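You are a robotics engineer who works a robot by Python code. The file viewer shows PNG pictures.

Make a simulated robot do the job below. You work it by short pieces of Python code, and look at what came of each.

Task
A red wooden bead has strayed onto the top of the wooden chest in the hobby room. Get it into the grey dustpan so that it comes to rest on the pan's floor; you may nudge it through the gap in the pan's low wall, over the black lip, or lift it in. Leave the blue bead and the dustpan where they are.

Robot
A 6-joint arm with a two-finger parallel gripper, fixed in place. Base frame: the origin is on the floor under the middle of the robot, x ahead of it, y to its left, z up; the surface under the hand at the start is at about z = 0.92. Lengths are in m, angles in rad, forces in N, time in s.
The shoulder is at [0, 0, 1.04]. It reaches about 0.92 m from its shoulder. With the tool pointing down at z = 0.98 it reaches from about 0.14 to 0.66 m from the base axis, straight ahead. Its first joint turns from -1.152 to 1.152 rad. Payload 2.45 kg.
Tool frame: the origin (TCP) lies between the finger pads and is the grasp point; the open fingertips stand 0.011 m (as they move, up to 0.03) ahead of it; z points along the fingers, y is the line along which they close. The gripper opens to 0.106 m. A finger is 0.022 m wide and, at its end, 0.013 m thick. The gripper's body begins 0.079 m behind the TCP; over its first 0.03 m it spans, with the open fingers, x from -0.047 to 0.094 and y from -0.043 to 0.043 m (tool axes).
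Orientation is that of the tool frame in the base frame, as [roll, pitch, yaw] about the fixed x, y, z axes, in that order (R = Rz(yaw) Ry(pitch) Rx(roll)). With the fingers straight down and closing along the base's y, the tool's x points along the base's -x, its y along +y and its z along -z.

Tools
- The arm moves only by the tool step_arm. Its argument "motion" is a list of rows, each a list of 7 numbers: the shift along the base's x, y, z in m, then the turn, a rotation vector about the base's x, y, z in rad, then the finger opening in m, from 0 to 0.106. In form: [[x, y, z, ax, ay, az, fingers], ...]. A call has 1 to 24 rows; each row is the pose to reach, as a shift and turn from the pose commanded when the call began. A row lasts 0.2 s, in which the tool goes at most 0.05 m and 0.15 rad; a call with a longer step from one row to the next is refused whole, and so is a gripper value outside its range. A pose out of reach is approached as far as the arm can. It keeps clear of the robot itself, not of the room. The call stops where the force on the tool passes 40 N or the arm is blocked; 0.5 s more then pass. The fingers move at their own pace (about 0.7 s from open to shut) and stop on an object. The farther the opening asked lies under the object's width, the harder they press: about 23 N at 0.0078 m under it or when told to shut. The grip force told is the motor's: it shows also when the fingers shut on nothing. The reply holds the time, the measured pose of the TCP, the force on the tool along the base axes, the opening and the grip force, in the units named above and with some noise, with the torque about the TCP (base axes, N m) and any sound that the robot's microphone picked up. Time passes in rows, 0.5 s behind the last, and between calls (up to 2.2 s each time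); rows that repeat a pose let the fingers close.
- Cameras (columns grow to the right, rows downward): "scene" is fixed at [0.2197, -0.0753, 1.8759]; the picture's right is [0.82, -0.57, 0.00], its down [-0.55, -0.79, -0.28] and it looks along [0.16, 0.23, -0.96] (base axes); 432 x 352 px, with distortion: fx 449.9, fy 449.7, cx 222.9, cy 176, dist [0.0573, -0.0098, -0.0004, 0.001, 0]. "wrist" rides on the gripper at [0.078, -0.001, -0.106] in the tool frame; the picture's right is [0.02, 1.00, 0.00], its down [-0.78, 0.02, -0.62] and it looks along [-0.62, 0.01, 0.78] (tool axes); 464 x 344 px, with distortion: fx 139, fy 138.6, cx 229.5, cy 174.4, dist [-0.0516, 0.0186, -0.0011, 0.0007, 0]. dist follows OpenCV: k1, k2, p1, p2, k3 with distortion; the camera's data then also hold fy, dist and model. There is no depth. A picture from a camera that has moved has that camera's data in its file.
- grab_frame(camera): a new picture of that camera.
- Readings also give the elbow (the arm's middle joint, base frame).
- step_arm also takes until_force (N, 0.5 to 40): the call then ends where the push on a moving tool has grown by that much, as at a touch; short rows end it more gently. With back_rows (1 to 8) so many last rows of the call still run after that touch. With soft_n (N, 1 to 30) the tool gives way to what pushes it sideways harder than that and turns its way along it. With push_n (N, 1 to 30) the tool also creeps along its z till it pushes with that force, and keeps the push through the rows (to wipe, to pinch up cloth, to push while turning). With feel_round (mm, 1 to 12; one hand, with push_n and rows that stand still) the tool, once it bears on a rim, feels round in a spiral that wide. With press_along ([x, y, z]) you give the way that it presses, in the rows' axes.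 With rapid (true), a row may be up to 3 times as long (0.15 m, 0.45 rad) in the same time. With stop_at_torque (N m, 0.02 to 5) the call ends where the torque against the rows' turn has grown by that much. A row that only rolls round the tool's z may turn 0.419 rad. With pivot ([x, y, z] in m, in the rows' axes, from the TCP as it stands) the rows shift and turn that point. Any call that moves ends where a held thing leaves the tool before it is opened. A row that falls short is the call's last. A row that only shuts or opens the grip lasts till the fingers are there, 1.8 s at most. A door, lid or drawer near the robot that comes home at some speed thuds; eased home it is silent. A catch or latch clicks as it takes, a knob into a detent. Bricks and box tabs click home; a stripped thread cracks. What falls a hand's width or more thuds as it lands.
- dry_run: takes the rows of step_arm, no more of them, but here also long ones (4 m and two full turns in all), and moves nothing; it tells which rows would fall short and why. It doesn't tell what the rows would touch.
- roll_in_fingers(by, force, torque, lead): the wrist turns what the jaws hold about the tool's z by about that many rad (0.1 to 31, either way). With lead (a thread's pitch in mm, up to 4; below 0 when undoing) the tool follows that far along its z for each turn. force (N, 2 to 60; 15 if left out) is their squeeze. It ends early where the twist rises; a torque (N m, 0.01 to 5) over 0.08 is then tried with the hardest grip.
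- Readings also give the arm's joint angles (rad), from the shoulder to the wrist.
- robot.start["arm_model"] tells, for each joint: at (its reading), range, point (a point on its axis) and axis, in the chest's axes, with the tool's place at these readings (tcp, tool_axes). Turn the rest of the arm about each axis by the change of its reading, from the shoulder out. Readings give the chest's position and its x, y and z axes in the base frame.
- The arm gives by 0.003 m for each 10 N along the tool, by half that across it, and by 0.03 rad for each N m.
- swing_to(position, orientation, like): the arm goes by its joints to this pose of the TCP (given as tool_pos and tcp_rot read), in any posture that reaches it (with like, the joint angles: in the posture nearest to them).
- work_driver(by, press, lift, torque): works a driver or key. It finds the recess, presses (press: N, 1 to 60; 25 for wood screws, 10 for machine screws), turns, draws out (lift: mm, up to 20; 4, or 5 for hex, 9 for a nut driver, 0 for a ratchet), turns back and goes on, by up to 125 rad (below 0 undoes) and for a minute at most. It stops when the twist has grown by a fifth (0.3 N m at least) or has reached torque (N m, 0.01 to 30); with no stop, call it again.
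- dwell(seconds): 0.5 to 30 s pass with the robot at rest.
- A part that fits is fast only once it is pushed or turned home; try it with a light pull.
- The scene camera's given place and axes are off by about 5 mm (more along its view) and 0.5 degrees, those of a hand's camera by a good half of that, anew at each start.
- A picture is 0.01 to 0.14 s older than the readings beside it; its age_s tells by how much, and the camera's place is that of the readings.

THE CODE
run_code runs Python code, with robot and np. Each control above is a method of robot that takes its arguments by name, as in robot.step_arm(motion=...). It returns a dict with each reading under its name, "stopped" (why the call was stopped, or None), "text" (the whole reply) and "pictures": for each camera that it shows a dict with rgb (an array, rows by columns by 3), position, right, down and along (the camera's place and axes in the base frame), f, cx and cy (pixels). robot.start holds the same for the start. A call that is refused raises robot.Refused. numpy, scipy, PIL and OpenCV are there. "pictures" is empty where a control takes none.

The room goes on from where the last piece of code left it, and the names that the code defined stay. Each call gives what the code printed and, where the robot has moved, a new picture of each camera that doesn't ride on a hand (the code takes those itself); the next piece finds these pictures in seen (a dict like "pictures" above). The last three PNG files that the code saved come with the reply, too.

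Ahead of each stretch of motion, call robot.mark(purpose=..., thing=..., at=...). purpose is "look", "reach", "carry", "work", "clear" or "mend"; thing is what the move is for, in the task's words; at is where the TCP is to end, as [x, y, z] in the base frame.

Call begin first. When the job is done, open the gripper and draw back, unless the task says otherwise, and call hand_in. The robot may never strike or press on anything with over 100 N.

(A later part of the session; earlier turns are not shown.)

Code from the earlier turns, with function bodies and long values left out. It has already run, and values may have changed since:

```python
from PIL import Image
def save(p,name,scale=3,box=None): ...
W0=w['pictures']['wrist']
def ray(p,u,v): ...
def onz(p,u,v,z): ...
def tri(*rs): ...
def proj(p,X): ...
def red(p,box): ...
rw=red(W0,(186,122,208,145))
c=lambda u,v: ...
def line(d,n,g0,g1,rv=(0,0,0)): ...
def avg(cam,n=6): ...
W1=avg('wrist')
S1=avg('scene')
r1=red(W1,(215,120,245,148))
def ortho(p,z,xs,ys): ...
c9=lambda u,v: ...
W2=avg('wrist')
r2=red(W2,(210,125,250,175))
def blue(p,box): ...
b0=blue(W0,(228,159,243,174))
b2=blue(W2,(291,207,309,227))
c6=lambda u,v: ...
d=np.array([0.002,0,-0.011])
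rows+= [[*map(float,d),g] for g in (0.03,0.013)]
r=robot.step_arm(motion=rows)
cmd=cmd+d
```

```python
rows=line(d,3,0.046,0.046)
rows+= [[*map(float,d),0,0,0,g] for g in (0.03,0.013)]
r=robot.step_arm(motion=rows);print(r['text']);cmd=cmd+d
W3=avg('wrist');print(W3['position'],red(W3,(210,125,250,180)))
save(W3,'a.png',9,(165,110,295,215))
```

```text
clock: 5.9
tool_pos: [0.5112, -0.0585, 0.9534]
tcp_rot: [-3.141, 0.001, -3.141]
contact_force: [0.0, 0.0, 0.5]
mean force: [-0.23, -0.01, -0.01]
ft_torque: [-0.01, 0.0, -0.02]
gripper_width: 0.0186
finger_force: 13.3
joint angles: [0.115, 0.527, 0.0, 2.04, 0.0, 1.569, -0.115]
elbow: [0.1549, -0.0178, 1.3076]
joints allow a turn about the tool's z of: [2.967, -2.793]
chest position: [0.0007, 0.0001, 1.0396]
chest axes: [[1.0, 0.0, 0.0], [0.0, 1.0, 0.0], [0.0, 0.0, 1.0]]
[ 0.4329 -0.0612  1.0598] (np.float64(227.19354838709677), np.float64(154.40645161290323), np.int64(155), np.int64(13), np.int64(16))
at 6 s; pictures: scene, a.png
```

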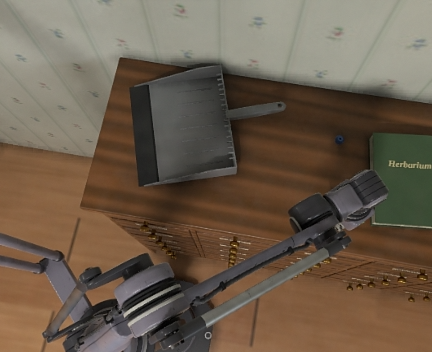

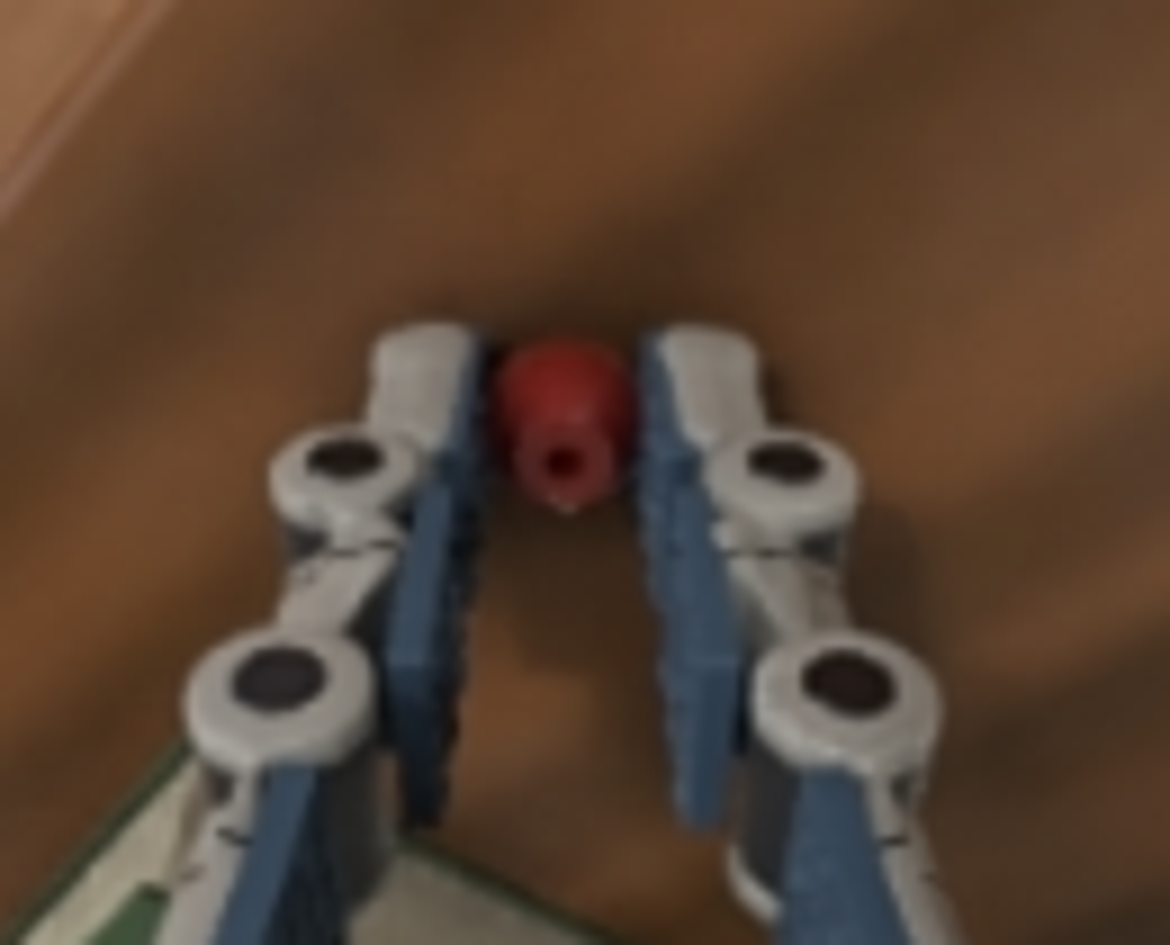

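```python
place=onz(S1,*c6(490,430),0.922);print(place)
D=np.array([place[0]-0.5105,place[1]+0.0585,0.035])
P=np.array([[0,0,0],[0,0,0.15],[D[0],D[1],0.165],D])
n=18;rows=[]
for i in range(1,n+1):
    u=i/n;t=0.35*u+0.65*u*u*(3-2*u)
    q=3*(1-t)**2*t*P[1]+3*(1-t)*t*t*P[2]+t**3*P[3]
    rows.append([*map(float,q),0,0,0,0.013])
print(np.linalg.norm(np.diff(np.vstack([[0,0,0],np.array(rows)[:,:3]]),axis=0),axis=1))
dr=robot.dry_run(motion=rows)['text'];print(dr)
if 'every row is in reach' in dr:
    robot.mark(purpose='carry',thing='red bead',at=[float(place[0]),float(place[1]),0.956])
    r=robot.step_arm(motion=rows);print(r['text']);cmd=cmd+D
    W4=avg('wrist');print(W4['position'],red(W4,(210,125,250,180)))
    save(W4,'a.png',9,(165,110,295,215));save(W4,'w4.png')
```

```text
[0.3948 0.3029 0.922 ]
[0.0111 0.0153 0.019  0.023  0.0275 0.0322 0.0367 0.0401 0.0418 0.0415
 0.0392 0.0352 0.0302 0.025  0.0203 0.0164 0.0131 0.0096]
every row is in reach
clock: 9.9
tool_pos: [0.3924, 0.3039, 0.9911]
tcp_rot: [-3.141, 0.001, -3.141]
contact_force: [-0.1, -1.0, -0.1]
ft_torque: [0.03, 0.05, 0.06]
gripper_width: 0.0177
finger_force: 10.8
joint angles: [-0.658, 0.428, 0.0, 1.955, 0.0, 1.569, 0.658]
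elbow: [0.1028, 0.0762, 1.3242]
joints allow a turn about the tool's z of: [2.269, -3.665]
chest position: [0.0007, 0.0001, 1.0396]
chest axes: [[1.0, 0.0, 0.0], [0.0, 1.0, 0.0], [0.0, 0.0, 1.0]]
[0.315  0.302  1.0946] (np.float64(227.46067415730337), np.float64(152.91011235955057), np.int64(89), np.int64(12), np.int64(9))
at 10 s; pictures: scene, a.png, w4.png
```

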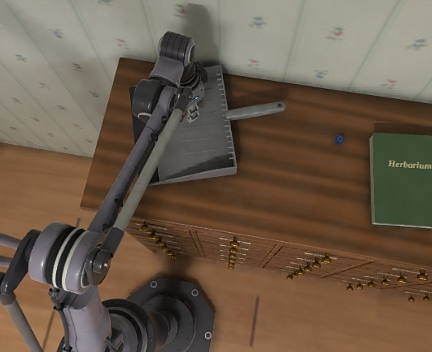

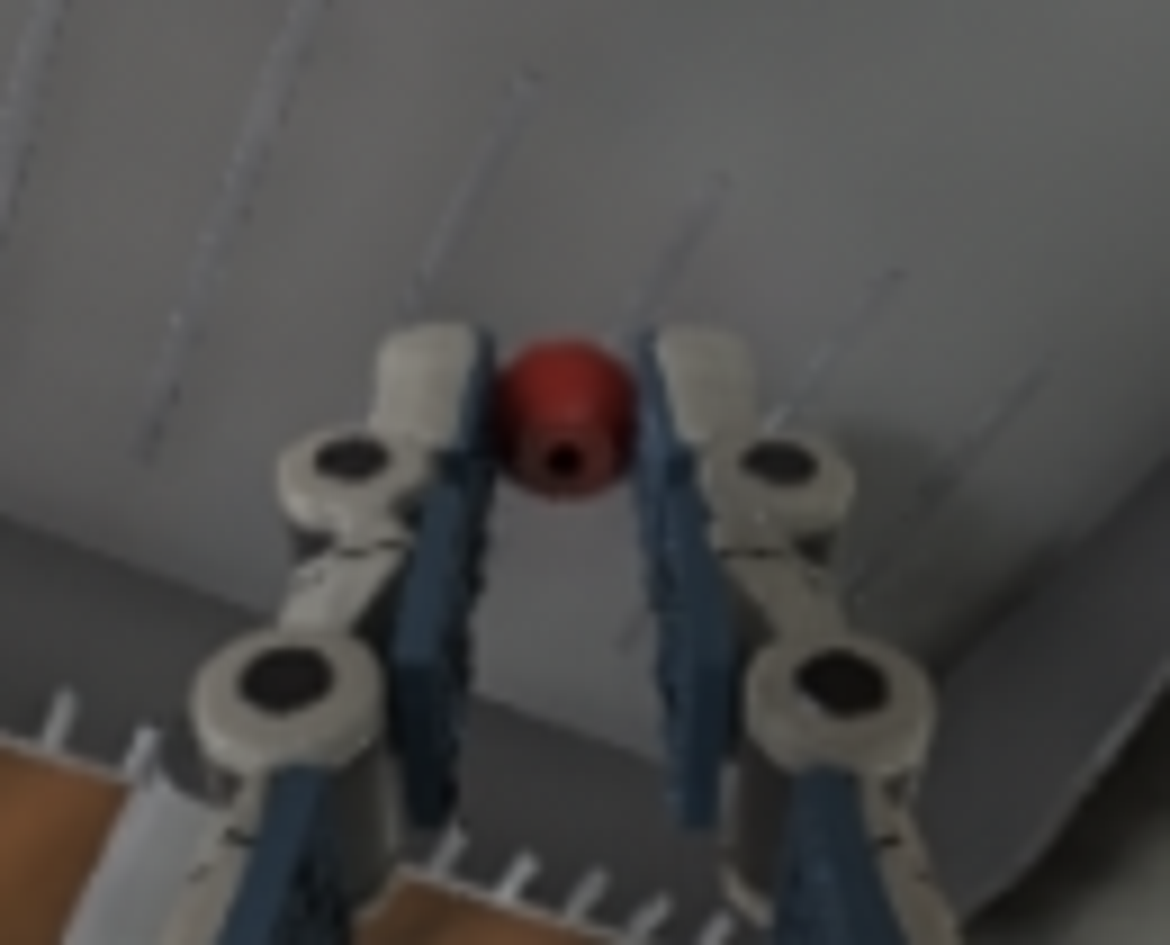

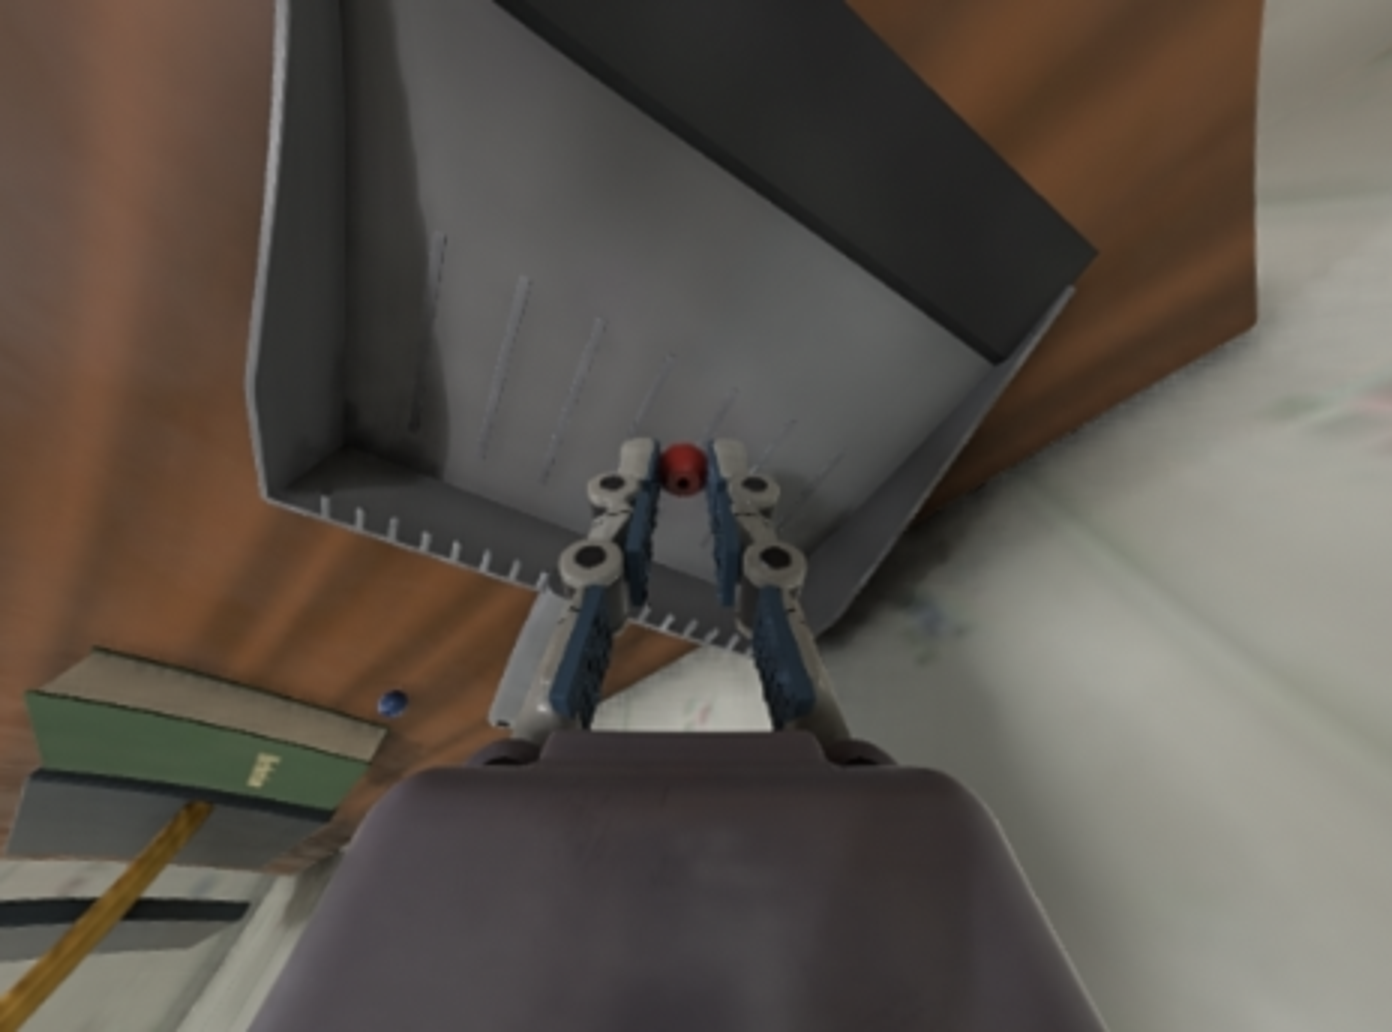

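```python
bead=onz(W4,*c9(566,415),W4['position'][2]-0.129);print(bead)
for a,b in [((530,75),(410,305)),((720,180),(620,330))]:
    A=onz(W4,*c9(*a),0.923);B=onz(W4,*c9(*b),0.923);u=(B-A)/np.linalg.norm(B-A)
    print(A,B,'along',(bead-A)@u,'across',np.cross(u,bead-A)[2])
print('lip corner',tri(ray(W0,*c(1190,185)),ray(W4,*c(1099,252))))
print('chest corner',tri(ray(W0,*c(1265,221)),ray(W4,*c(1257,323))))
cc=lambda u,v:(250+(u+.5)/6-.5,(v+.5)/6-.5)
for a,b in [((365,403),(441,234)),((415,447),(526,276)),((462,487),(601,318))]: print('rib',tri(ray(W0,*cc(*a)),ray(W4,*c(*b))))
```

```text
[0.3919 0.3018 0.9656]
[0.3649 0.2961 0.923 ] [0.3987 0.2781 0.923 ] along 0.021191570907991283 across 0.017646777299258294
[0.3786 0.3227 0.923 ] [0.4022 0.3096 0.923 ] along 0.021713821494957975 across -0.011879579991802579
lip corner (array([0.3254, 0.4718, 0.891 ]), [np.float64(0.0024920252451935427), np.float64(0.0024920252451936173)])
chest corner (array([0.3481, 0.5195, 0.923 ]), [np.float64(0.001983841084422441), np.float64(0.0019838410844220593)])
rib (array([0.3311, 0.2271, 0.943 ]), [np.float64(0.006992452017401928), np.float64(0.006992452017401864)])
rib (array([0.3432, 0.2515, 0.9439]), [np.float64(0.008197621143708167), np.float64(0.008197621143708117)])
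rib (array([0.3556, 0.275 , 0.9448]), [np.float64(0.0085840311000139), np.float64(0.008584031100013875)])
at 10 s; pictures: none, as the robot has not moved
```

```python
robot.mark(purpose='carry',thing='red bead',at=[0.393,0.301,0.956])
zs=[0.004,0.009,0.014,0.019,0.023,0.026,0.028,0.0295,0.031,0.032,0.033,0.034,0.035,0.036]
rows=[[-0.0013*min(1,z/0.02),-0.002*min(1,z/0.02),-z,0,0,0,0.013] for z in zs]
r=robot.step_arm(motion=rows,until_force=2.5);print(r['text'],r['stopped'])
W5=avg('wrist');print(W5['position'])
save(W5,'a.png',9,(165,110,295,215))
```

```text
clock: 12.9
tool_pos: [0.3932, 0.3021, 0.9587]
tcp_rot: [-3.141, 0.001, -3.141]
contact_force: [0.0, 0.4, 0.4]
ft_torque: [-0.01, -0.02, 0.01]
gripper_width: 0.0177
finger_force: 10.6
joint angles: [-0.654, 0.468, 0.0, 2.058, 0.0, 1.569, 0.654]
elbow: [0.1109, 0.0858, 1.3184]
joints allow a turn about the tool's z of: [2.269, -3.665]
chest position: [0.0007, 0.0001, 1.0396]
chest axes: [[1.0, 0.0, 0.0], [0.0, 1.0, 0.0], [0.0, 0.0, 1.0]]
stopped in row 12: the force on the tool changed by as much as was asked; the commanded pose now lies on the row's line, as far along as the tool got stopped in row 12: the force on the tool changed by as much as was asked; the commanded pose now lies on the row's line, as far along as the tool got
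[0.315  0.2987 1.0631]
at 13 s; pictures: scene, a.png
```

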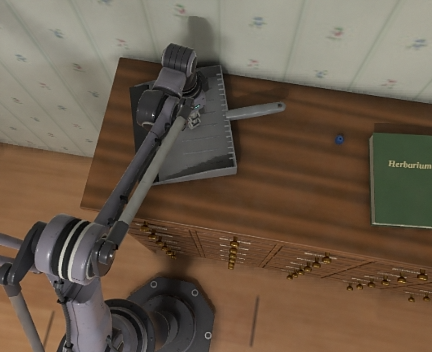

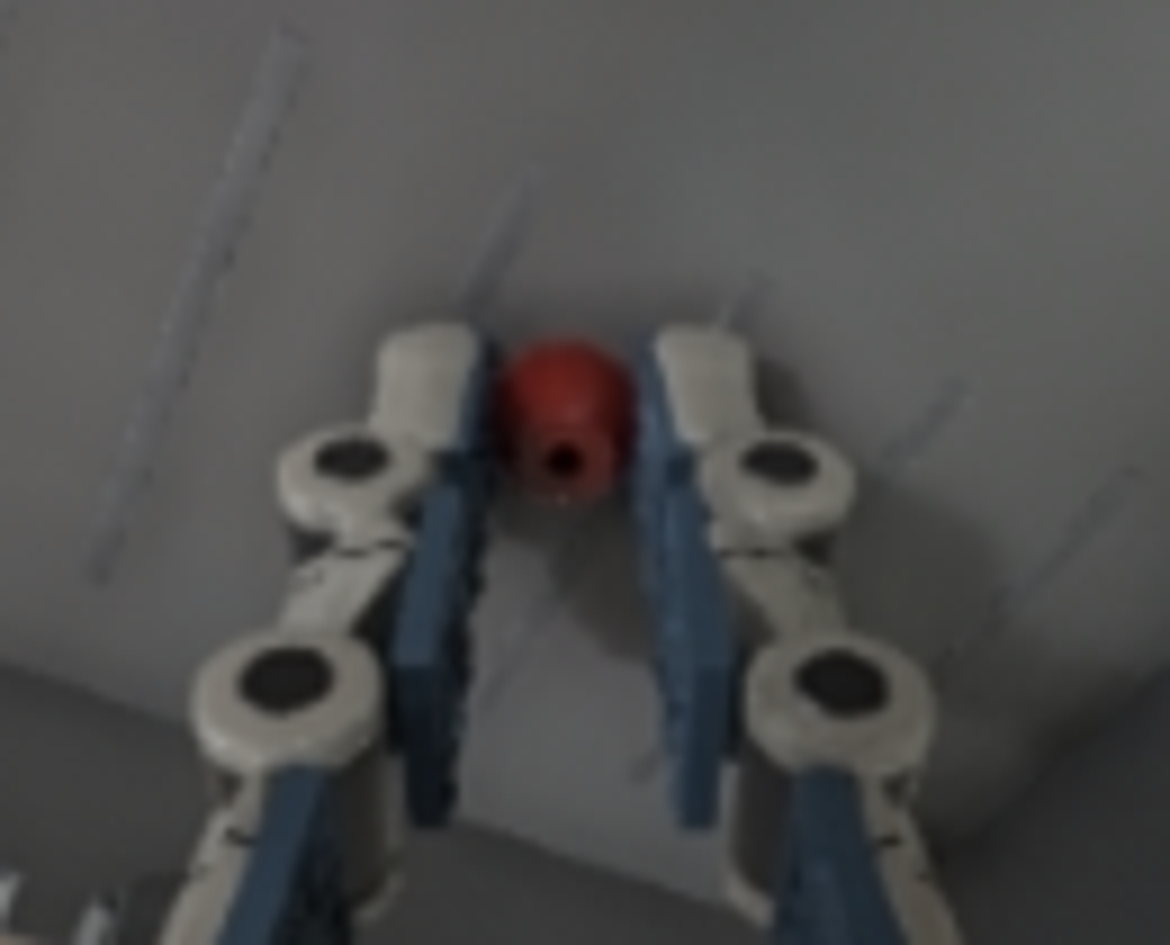

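```python
robot.mark(purpose='clear',thing='red bead',at=[0.393,0.302,1.118])
rows=[[0,0,0,0,0,0,0.024],[0,0,0,0,0,0,0.04]]+line([0,0,0.16],8,0.046,0.046)
r=robot.step_arm(motion=rows);print(r['text'])
W6=avg('wrist');S6=avg('scene')
r6=red(W6,(205,100,255,160));print(r6,onz(W6,*r6[:2],0.934))
save(W6,'w6.png');save(S6,'s6.png')
Image.fromarray(np.hstack([S1['rgb'][45:200,110:365],S6['rgb'][45:200,110:365]])).resize((1530,465),Image.BICUBIC).save('cmp.png')
```

```text
clock: 15.7
tool_pos: [0.3925, 0.3023, 1.1198]
tcp_rot: [-3.141, 0.001, -3.139]
contact_force: [-0.3, -0.1, 1.3]
ft_torque: [0.02, 0.04, 0.03]
gripper_width: 0.0459
finger_force: 0.0
joint angles: [-0.656, 0.353, 0.0, 1.529, 0.0, 1.569, 0.656]
elbow: [0.0852, 0.0643, 1.3298]
joints allow a turn about the tool's z of: [2.269, -3.665]
chest position: [0.0007, 0.0001, 1.0396]
chest axes: [[1.0, 0.0, 0.0], [0.0, 1.0, 0.0], [0.0, 0.0, 1.0]]
(np.float64(227.22916666666666), np.float64(115.08333333333333), np.int64(48), np.int64(8), np.int64(7)) [0.3947 0.297  0.934 ]
at 16 s; pictures: scene, w6.png, s6.png, cmp.png
```

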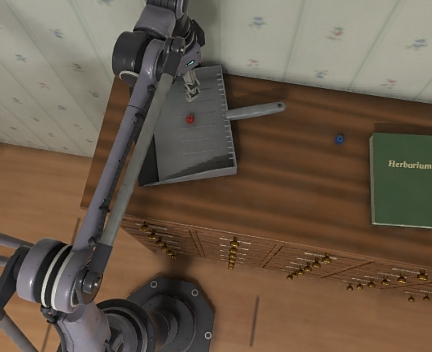

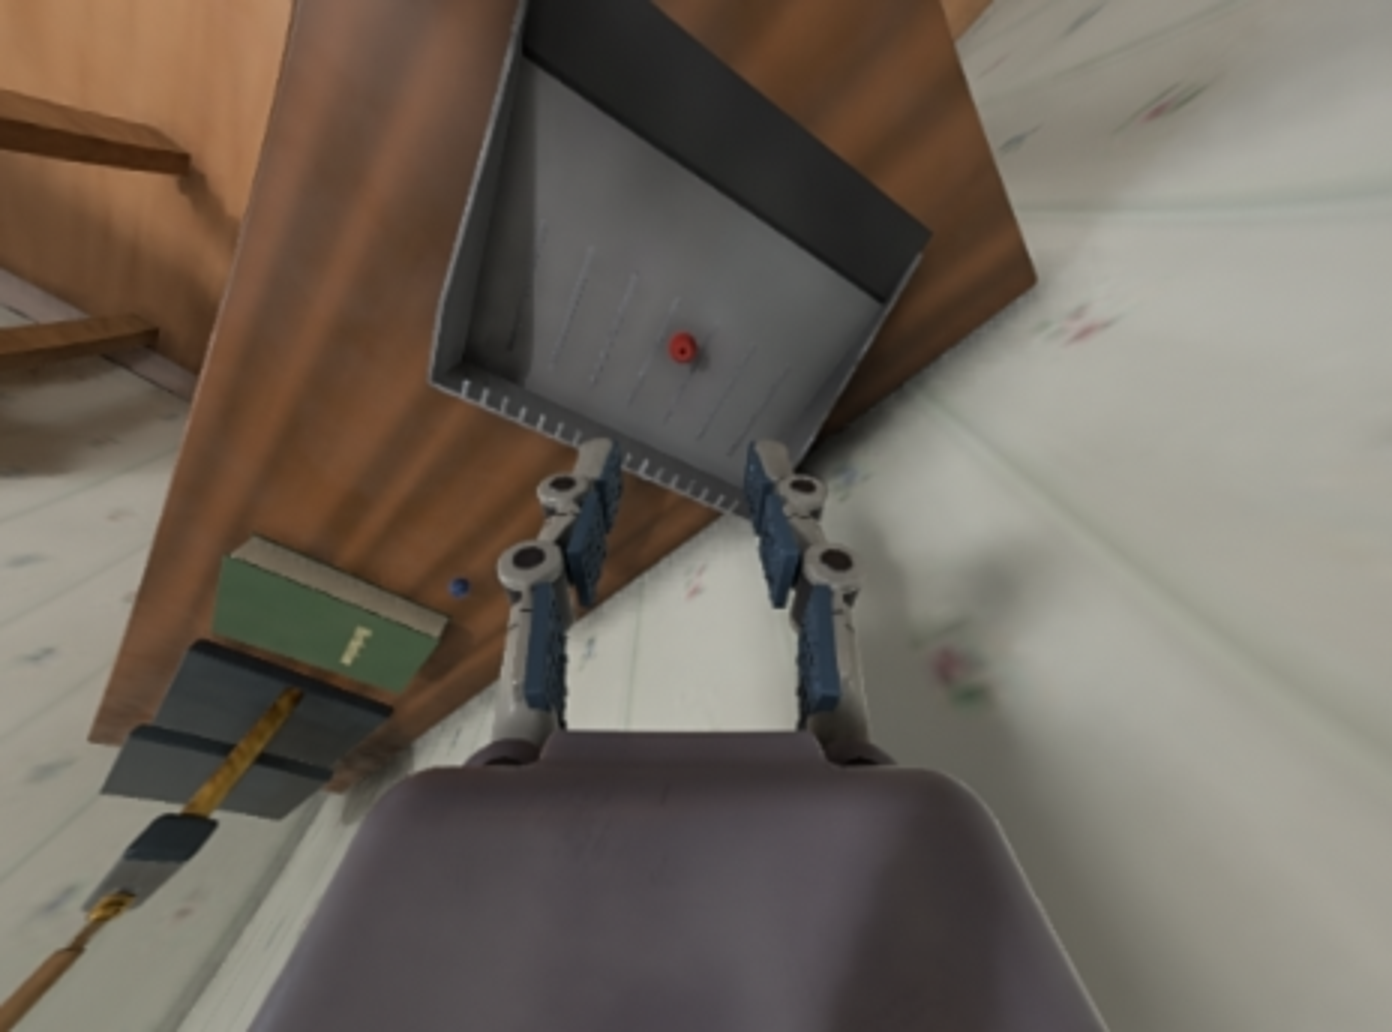

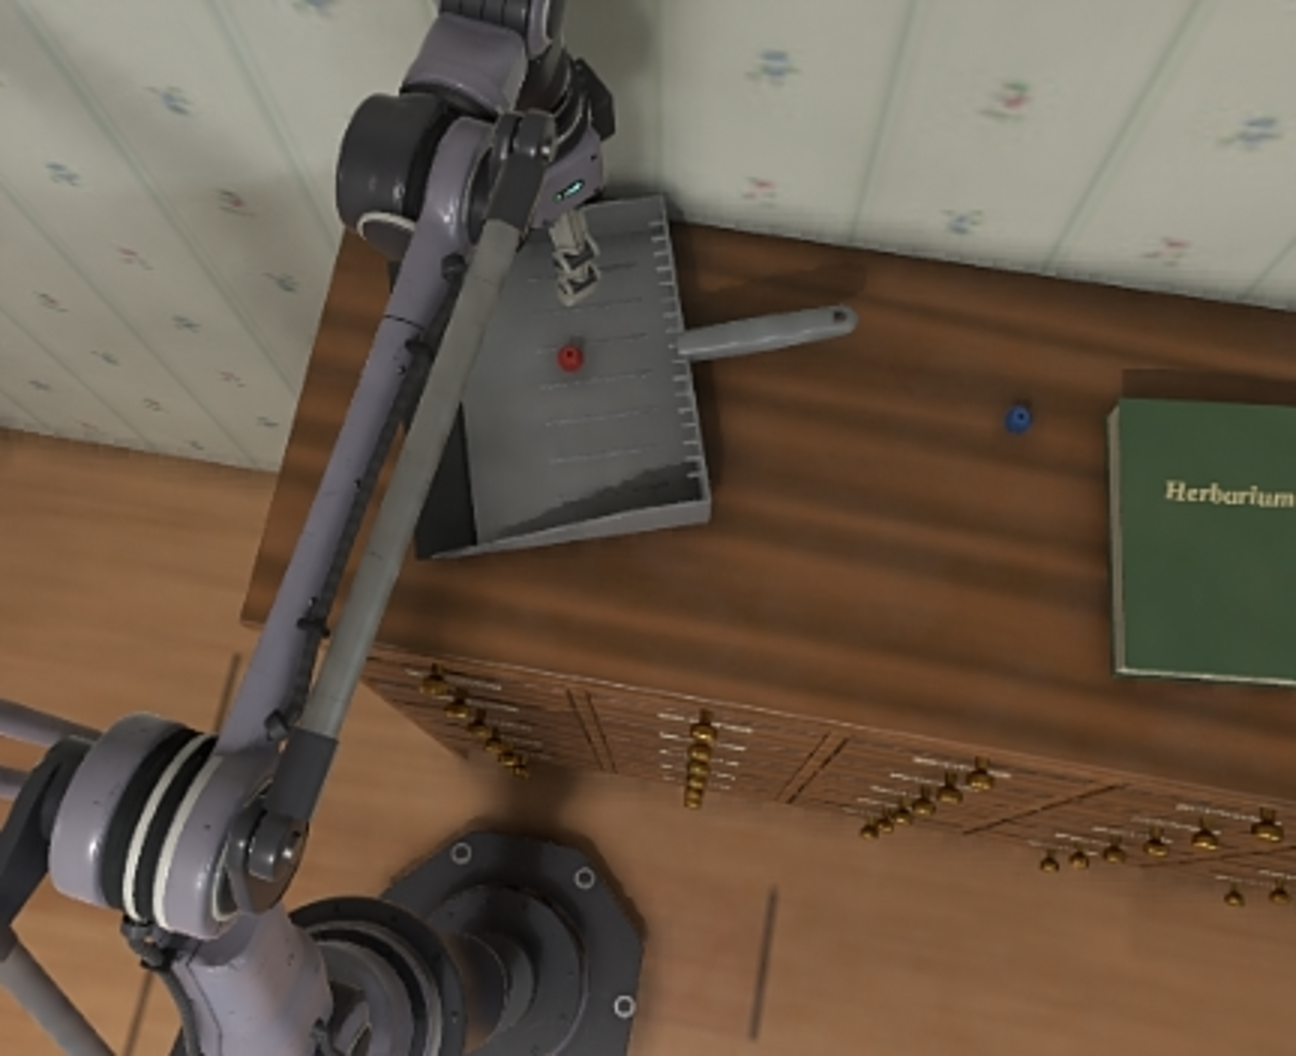

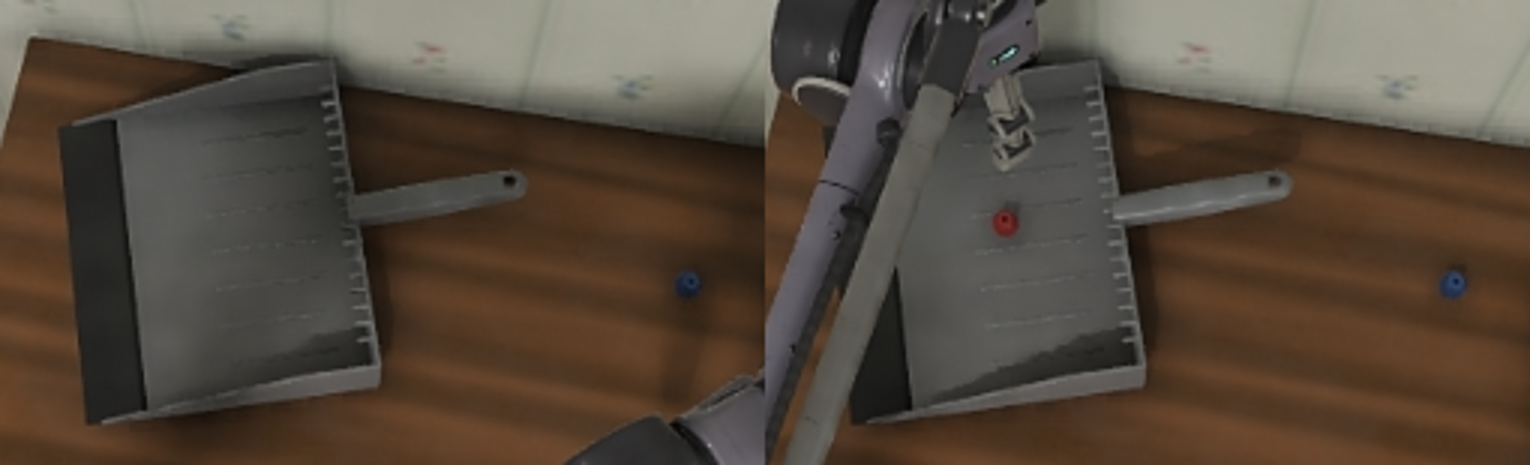

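Request:
hand_in()

```text
Handed in.
```

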